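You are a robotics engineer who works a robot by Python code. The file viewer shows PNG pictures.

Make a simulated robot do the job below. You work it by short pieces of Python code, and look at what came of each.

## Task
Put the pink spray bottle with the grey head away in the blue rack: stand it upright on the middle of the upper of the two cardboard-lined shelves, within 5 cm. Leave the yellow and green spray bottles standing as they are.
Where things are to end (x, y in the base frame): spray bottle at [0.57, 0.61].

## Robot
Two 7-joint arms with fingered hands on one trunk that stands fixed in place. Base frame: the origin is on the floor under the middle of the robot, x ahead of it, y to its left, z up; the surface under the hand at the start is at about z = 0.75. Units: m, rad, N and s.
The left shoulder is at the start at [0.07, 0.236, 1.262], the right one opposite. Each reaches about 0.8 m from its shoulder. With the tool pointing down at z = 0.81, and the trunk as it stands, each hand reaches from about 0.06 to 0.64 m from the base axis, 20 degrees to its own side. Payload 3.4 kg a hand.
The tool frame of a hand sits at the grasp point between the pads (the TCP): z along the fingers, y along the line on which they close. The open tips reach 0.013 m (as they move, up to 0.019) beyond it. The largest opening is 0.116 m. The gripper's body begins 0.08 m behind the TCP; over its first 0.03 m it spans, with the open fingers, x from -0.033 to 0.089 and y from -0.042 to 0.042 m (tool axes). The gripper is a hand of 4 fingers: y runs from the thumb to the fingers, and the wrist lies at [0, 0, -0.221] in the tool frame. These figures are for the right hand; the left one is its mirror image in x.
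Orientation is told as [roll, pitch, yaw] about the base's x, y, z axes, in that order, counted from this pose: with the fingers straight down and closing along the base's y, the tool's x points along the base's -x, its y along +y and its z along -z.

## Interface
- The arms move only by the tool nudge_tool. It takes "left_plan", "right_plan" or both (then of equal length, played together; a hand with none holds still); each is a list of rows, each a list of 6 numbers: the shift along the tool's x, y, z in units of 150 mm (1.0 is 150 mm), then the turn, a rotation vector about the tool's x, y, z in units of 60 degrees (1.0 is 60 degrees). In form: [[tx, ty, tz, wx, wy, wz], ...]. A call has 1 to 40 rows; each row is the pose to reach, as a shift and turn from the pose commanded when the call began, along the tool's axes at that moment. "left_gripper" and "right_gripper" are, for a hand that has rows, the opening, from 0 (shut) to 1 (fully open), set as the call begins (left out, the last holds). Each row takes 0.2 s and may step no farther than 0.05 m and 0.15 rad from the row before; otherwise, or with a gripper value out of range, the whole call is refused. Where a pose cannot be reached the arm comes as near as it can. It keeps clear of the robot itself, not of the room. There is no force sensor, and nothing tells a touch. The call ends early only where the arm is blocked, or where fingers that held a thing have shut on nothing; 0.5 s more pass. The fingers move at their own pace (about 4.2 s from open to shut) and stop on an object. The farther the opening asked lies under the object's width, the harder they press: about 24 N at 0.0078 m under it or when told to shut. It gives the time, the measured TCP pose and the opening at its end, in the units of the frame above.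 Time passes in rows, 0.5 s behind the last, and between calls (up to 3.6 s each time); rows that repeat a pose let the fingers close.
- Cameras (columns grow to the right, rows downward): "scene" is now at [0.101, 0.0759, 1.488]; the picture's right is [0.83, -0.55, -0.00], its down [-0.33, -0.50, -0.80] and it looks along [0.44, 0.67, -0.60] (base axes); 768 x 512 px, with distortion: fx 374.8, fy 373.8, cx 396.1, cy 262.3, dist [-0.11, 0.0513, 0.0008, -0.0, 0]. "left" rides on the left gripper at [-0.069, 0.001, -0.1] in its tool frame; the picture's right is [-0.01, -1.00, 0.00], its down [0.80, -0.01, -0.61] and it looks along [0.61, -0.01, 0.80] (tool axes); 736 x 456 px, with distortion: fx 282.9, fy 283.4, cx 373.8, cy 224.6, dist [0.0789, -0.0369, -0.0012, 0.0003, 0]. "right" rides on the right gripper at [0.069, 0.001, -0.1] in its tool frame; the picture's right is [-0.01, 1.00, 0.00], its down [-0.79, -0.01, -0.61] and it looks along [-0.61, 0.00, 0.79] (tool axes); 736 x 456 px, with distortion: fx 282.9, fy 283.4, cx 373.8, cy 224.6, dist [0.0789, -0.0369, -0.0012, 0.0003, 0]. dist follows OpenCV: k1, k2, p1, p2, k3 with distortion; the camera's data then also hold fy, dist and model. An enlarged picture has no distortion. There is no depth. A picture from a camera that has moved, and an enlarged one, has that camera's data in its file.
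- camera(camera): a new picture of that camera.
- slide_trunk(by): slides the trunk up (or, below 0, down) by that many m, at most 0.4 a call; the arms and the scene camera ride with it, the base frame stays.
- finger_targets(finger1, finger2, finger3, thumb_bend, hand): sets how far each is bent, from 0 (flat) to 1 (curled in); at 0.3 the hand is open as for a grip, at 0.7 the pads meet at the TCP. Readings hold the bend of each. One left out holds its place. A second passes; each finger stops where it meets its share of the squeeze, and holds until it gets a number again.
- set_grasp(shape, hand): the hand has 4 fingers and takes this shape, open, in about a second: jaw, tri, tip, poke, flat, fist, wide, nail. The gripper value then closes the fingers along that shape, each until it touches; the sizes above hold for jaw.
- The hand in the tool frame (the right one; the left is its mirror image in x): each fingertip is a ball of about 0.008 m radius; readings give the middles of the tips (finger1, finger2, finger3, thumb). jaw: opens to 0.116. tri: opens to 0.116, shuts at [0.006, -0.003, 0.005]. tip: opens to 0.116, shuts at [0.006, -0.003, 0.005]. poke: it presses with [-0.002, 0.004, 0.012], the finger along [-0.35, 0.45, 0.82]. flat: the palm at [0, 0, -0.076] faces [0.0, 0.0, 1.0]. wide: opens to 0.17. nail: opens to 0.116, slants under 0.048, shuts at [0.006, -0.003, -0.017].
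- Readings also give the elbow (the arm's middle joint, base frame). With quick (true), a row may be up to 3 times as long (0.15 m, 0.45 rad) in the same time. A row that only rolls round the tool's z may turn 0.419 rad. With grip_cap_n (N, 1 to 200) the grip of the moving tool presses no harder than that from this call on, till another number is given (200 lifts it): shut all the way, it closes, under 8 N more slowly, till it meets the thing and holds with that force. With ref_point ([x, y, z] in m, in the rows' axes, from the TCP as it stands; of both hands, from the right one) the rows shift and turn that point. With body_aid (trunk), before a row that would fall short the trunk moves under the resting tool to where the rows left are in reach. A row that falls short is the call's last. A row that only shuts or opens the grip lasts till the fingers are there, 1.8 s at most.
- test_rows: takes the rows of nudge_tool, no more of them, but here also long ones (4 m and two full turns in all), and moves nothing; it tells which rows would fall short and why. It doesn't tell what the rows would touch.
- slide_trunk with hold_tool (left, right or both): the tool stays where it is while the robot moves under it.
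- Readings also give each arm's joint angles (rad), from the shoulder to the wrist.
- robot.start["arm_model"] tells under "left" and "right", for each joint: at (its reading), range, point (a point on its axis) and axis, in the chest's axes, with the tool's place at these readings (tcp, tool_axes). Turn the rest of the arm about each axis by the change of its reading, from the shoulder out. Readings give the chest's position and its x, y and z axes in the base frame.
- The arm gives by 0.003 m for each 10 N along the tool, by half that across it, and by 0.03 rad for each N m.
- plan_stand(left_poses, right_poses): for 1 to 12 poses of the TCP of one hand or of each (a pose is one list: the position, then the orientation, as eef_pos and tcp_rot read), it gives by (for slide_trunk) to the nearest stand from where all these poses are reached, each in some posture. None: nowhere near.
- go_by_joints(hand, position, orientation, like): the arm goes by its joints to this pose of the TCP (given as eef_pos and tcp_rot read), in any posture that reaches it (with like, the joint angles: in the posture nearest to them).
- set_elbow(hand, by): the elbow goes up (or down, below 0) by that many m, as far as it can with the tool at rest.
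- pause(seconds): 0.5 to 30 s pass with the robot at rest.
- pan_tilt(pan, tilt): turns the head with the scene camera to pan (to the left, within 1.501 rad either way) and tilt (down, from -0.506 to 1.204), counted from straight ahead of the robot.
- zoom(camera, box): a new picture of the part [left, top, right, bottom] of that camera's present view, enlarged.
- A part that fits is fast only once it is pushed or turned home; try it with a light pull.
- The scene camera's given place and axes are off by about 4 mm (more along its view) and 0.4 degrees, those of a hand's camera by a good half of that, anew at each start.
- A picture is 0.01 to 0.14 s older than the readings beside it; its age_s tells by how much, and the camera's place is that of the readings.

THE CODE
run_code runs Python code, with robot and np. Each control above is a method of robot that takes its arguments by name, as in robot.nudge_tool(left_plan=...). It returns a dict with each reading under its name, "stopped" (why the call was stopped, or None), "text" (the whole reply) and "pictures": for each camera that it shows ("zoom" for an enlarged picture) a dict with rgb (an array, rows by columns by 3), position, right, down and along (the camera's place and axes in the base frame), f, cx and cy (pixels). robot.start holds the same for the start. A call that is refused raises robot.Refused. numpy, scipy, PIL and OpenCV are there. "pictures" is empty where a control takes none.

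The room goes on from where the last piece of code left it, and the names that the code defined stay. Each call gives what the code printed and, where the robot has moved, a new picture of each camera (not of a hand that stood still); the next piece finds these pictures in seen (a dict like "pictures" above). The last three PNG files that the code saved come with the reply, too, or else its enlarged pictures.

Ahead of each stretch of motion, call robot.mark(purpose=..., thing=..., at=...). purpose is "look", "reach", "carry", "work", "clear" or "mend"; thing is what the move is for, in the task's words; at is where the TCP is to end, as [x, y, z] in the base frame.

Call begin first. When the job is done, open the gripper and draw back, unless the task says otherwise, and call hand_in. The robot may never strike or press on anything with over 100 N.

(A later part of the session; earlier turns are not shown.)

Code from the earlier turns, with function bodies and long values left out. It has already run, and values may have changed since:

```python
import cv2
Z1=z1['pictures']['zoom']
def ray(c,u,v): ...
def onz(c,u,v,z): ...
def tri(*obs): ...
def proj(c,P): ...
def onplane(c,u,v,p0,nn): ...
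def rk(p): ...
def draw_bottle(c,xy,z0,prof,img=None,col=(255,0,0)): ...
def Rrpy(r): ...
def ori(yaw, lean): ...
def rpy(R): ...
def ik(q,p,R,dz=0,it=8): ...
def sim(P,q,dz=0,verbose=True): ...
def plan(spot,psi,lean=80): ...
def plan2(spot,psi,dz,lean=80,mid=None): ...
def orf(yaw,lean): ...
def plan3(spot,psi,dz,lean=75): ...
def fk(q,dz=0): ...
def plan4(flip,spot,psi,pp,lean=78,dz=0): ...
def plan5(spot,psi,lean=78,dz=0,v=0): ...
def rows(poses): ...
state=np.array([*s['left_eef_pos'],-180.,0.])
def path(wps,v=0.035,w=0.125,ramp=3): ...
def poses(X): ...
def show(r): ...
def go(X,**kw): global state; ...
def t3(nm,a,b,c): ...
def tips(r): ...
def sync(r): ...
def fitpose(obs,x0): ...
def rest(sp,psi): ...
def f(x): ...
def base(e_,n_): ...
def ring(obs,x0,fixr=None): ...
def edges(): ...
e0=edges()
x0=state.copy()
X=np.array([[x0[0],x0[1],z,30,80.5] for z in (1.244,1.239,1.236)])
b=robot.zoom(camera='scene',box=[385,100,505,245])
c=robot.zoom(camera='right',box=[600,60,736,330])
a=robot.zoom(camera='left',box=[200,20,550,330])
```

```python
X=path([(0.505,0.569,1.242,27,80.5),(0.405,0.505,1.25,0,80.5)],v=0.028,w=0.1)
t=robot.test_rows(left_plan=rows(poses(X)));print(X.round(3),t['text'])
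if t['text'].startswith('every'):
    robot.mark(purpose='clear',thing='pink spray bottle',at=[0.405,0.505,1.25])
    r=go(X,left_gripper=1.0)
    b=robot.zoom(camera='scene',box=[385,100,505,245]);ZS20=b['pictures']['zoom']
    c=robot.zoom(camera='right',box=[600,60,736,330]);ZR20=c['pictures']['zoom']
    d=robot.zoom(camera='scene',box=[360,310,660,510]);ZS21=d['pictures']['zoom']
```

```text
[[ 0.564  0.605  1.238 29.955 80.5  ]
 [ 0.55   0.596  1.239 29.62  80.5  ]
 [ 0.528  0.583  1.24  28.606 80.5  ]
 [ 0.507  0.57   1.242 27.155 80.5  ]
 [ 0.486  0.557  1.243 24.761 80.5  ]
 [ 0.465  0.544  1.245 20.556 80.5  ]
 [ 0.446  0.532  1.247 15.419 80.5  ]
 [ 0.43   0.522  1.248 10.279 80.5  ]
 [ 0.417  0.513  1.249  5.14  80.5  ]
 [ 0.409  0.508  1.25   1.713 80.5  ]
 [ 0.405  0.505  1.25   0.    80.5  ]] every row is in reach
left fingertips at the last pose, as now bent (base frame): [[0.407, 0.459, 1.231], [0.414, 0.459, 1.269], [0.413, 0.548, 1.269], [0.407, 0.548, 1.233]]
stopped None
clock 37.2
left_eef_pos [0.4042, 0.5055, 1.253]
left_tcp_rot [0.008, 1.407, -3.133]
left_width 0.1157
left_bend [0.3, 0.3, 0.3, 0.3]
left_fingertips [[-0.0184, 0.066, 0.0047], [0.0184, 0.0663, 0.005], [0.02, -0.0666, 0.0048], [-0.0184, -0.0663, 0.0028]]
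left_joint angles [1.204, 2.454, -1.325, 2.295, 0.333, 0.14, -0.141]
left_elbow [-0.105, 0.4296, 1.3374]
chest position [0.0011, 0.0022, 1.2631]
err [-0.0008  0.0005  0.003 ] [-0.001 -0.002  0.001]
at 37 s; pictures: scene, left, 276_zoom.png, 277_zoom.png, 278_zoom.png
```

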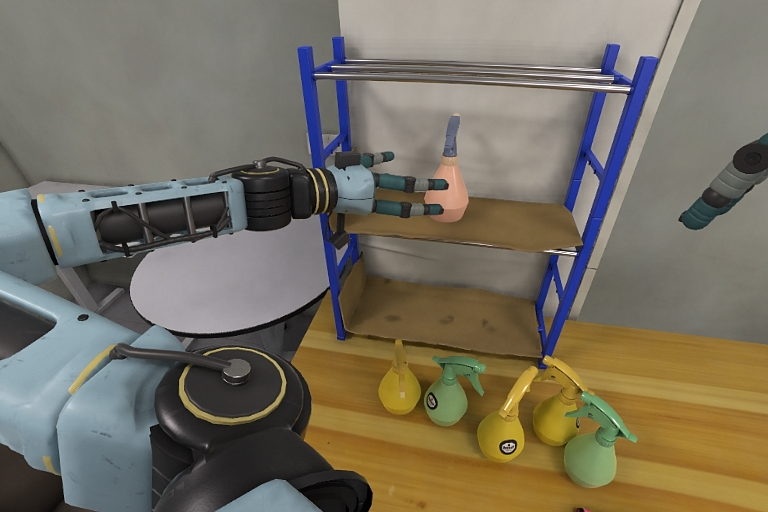

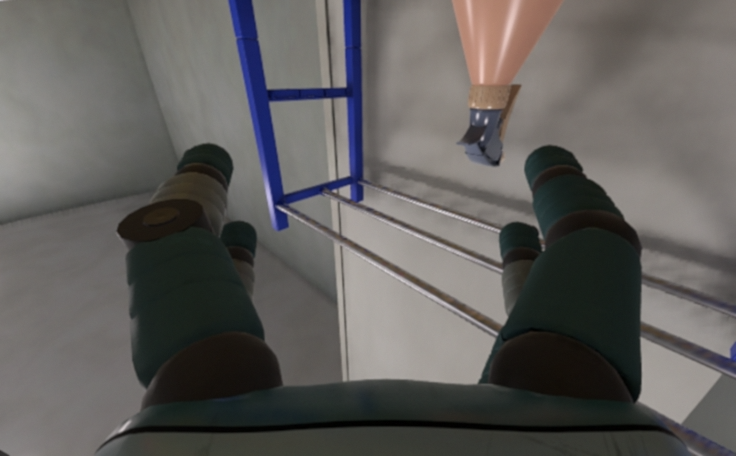

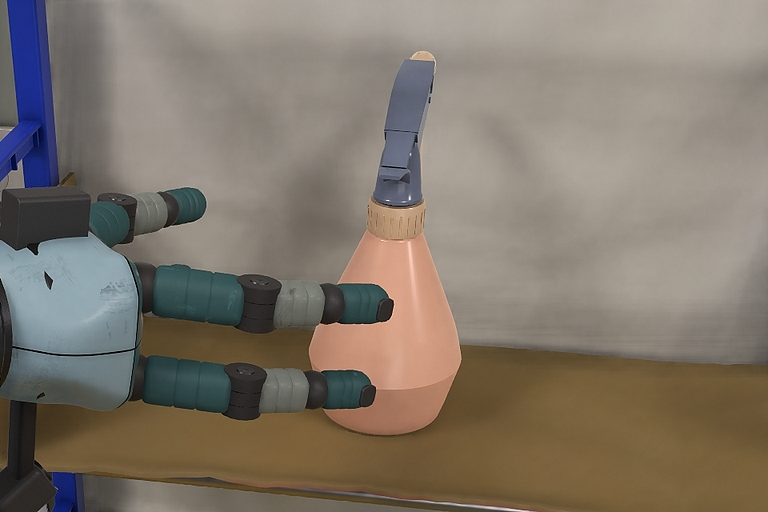

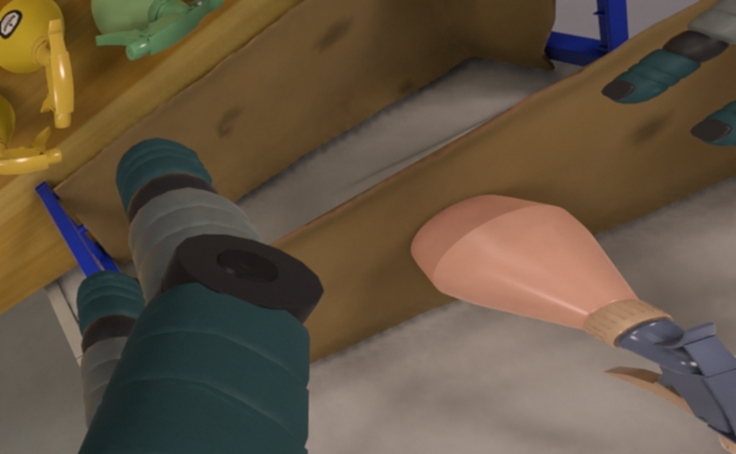

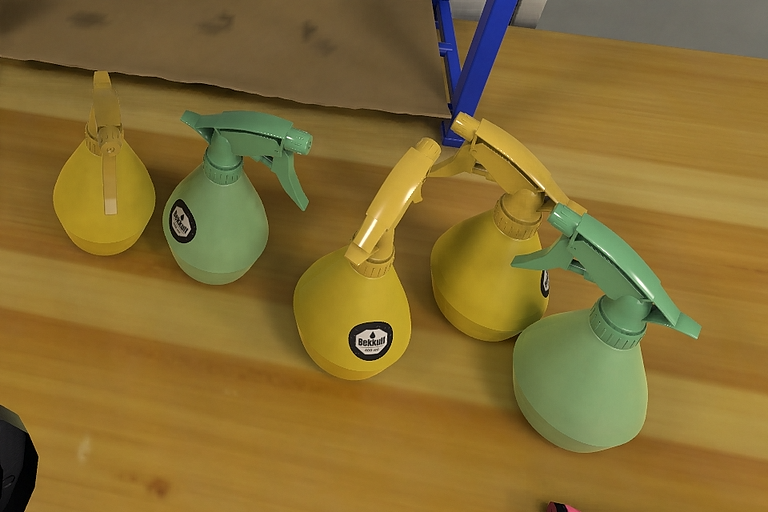

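```python
p,er=tri((ZS20,396,214),(ZR20,627,322),(seen['left'],489,95));print(p,er,rk(p),np.linalg.norm(p[:2]-[0.57,0.61]))
print('green nozzle before/after',onz(Z1,306,143,0.945).round(4),onz(ZS21,308,142,0.945).round(4))
```

```text
[0.5737 0.6041 1.2164] [0.0027 0.0004 0.0024] [0.228 0.1   1.216] 0.006964194138592093
green nozzle before/after [0.4551 0.3315 0.945 ] [0.4566 0.3315 0.945 ]
at 37 s; pictures: none, as the robot has not moved
```

Request:
hand_in()

```text
Handed in.
```

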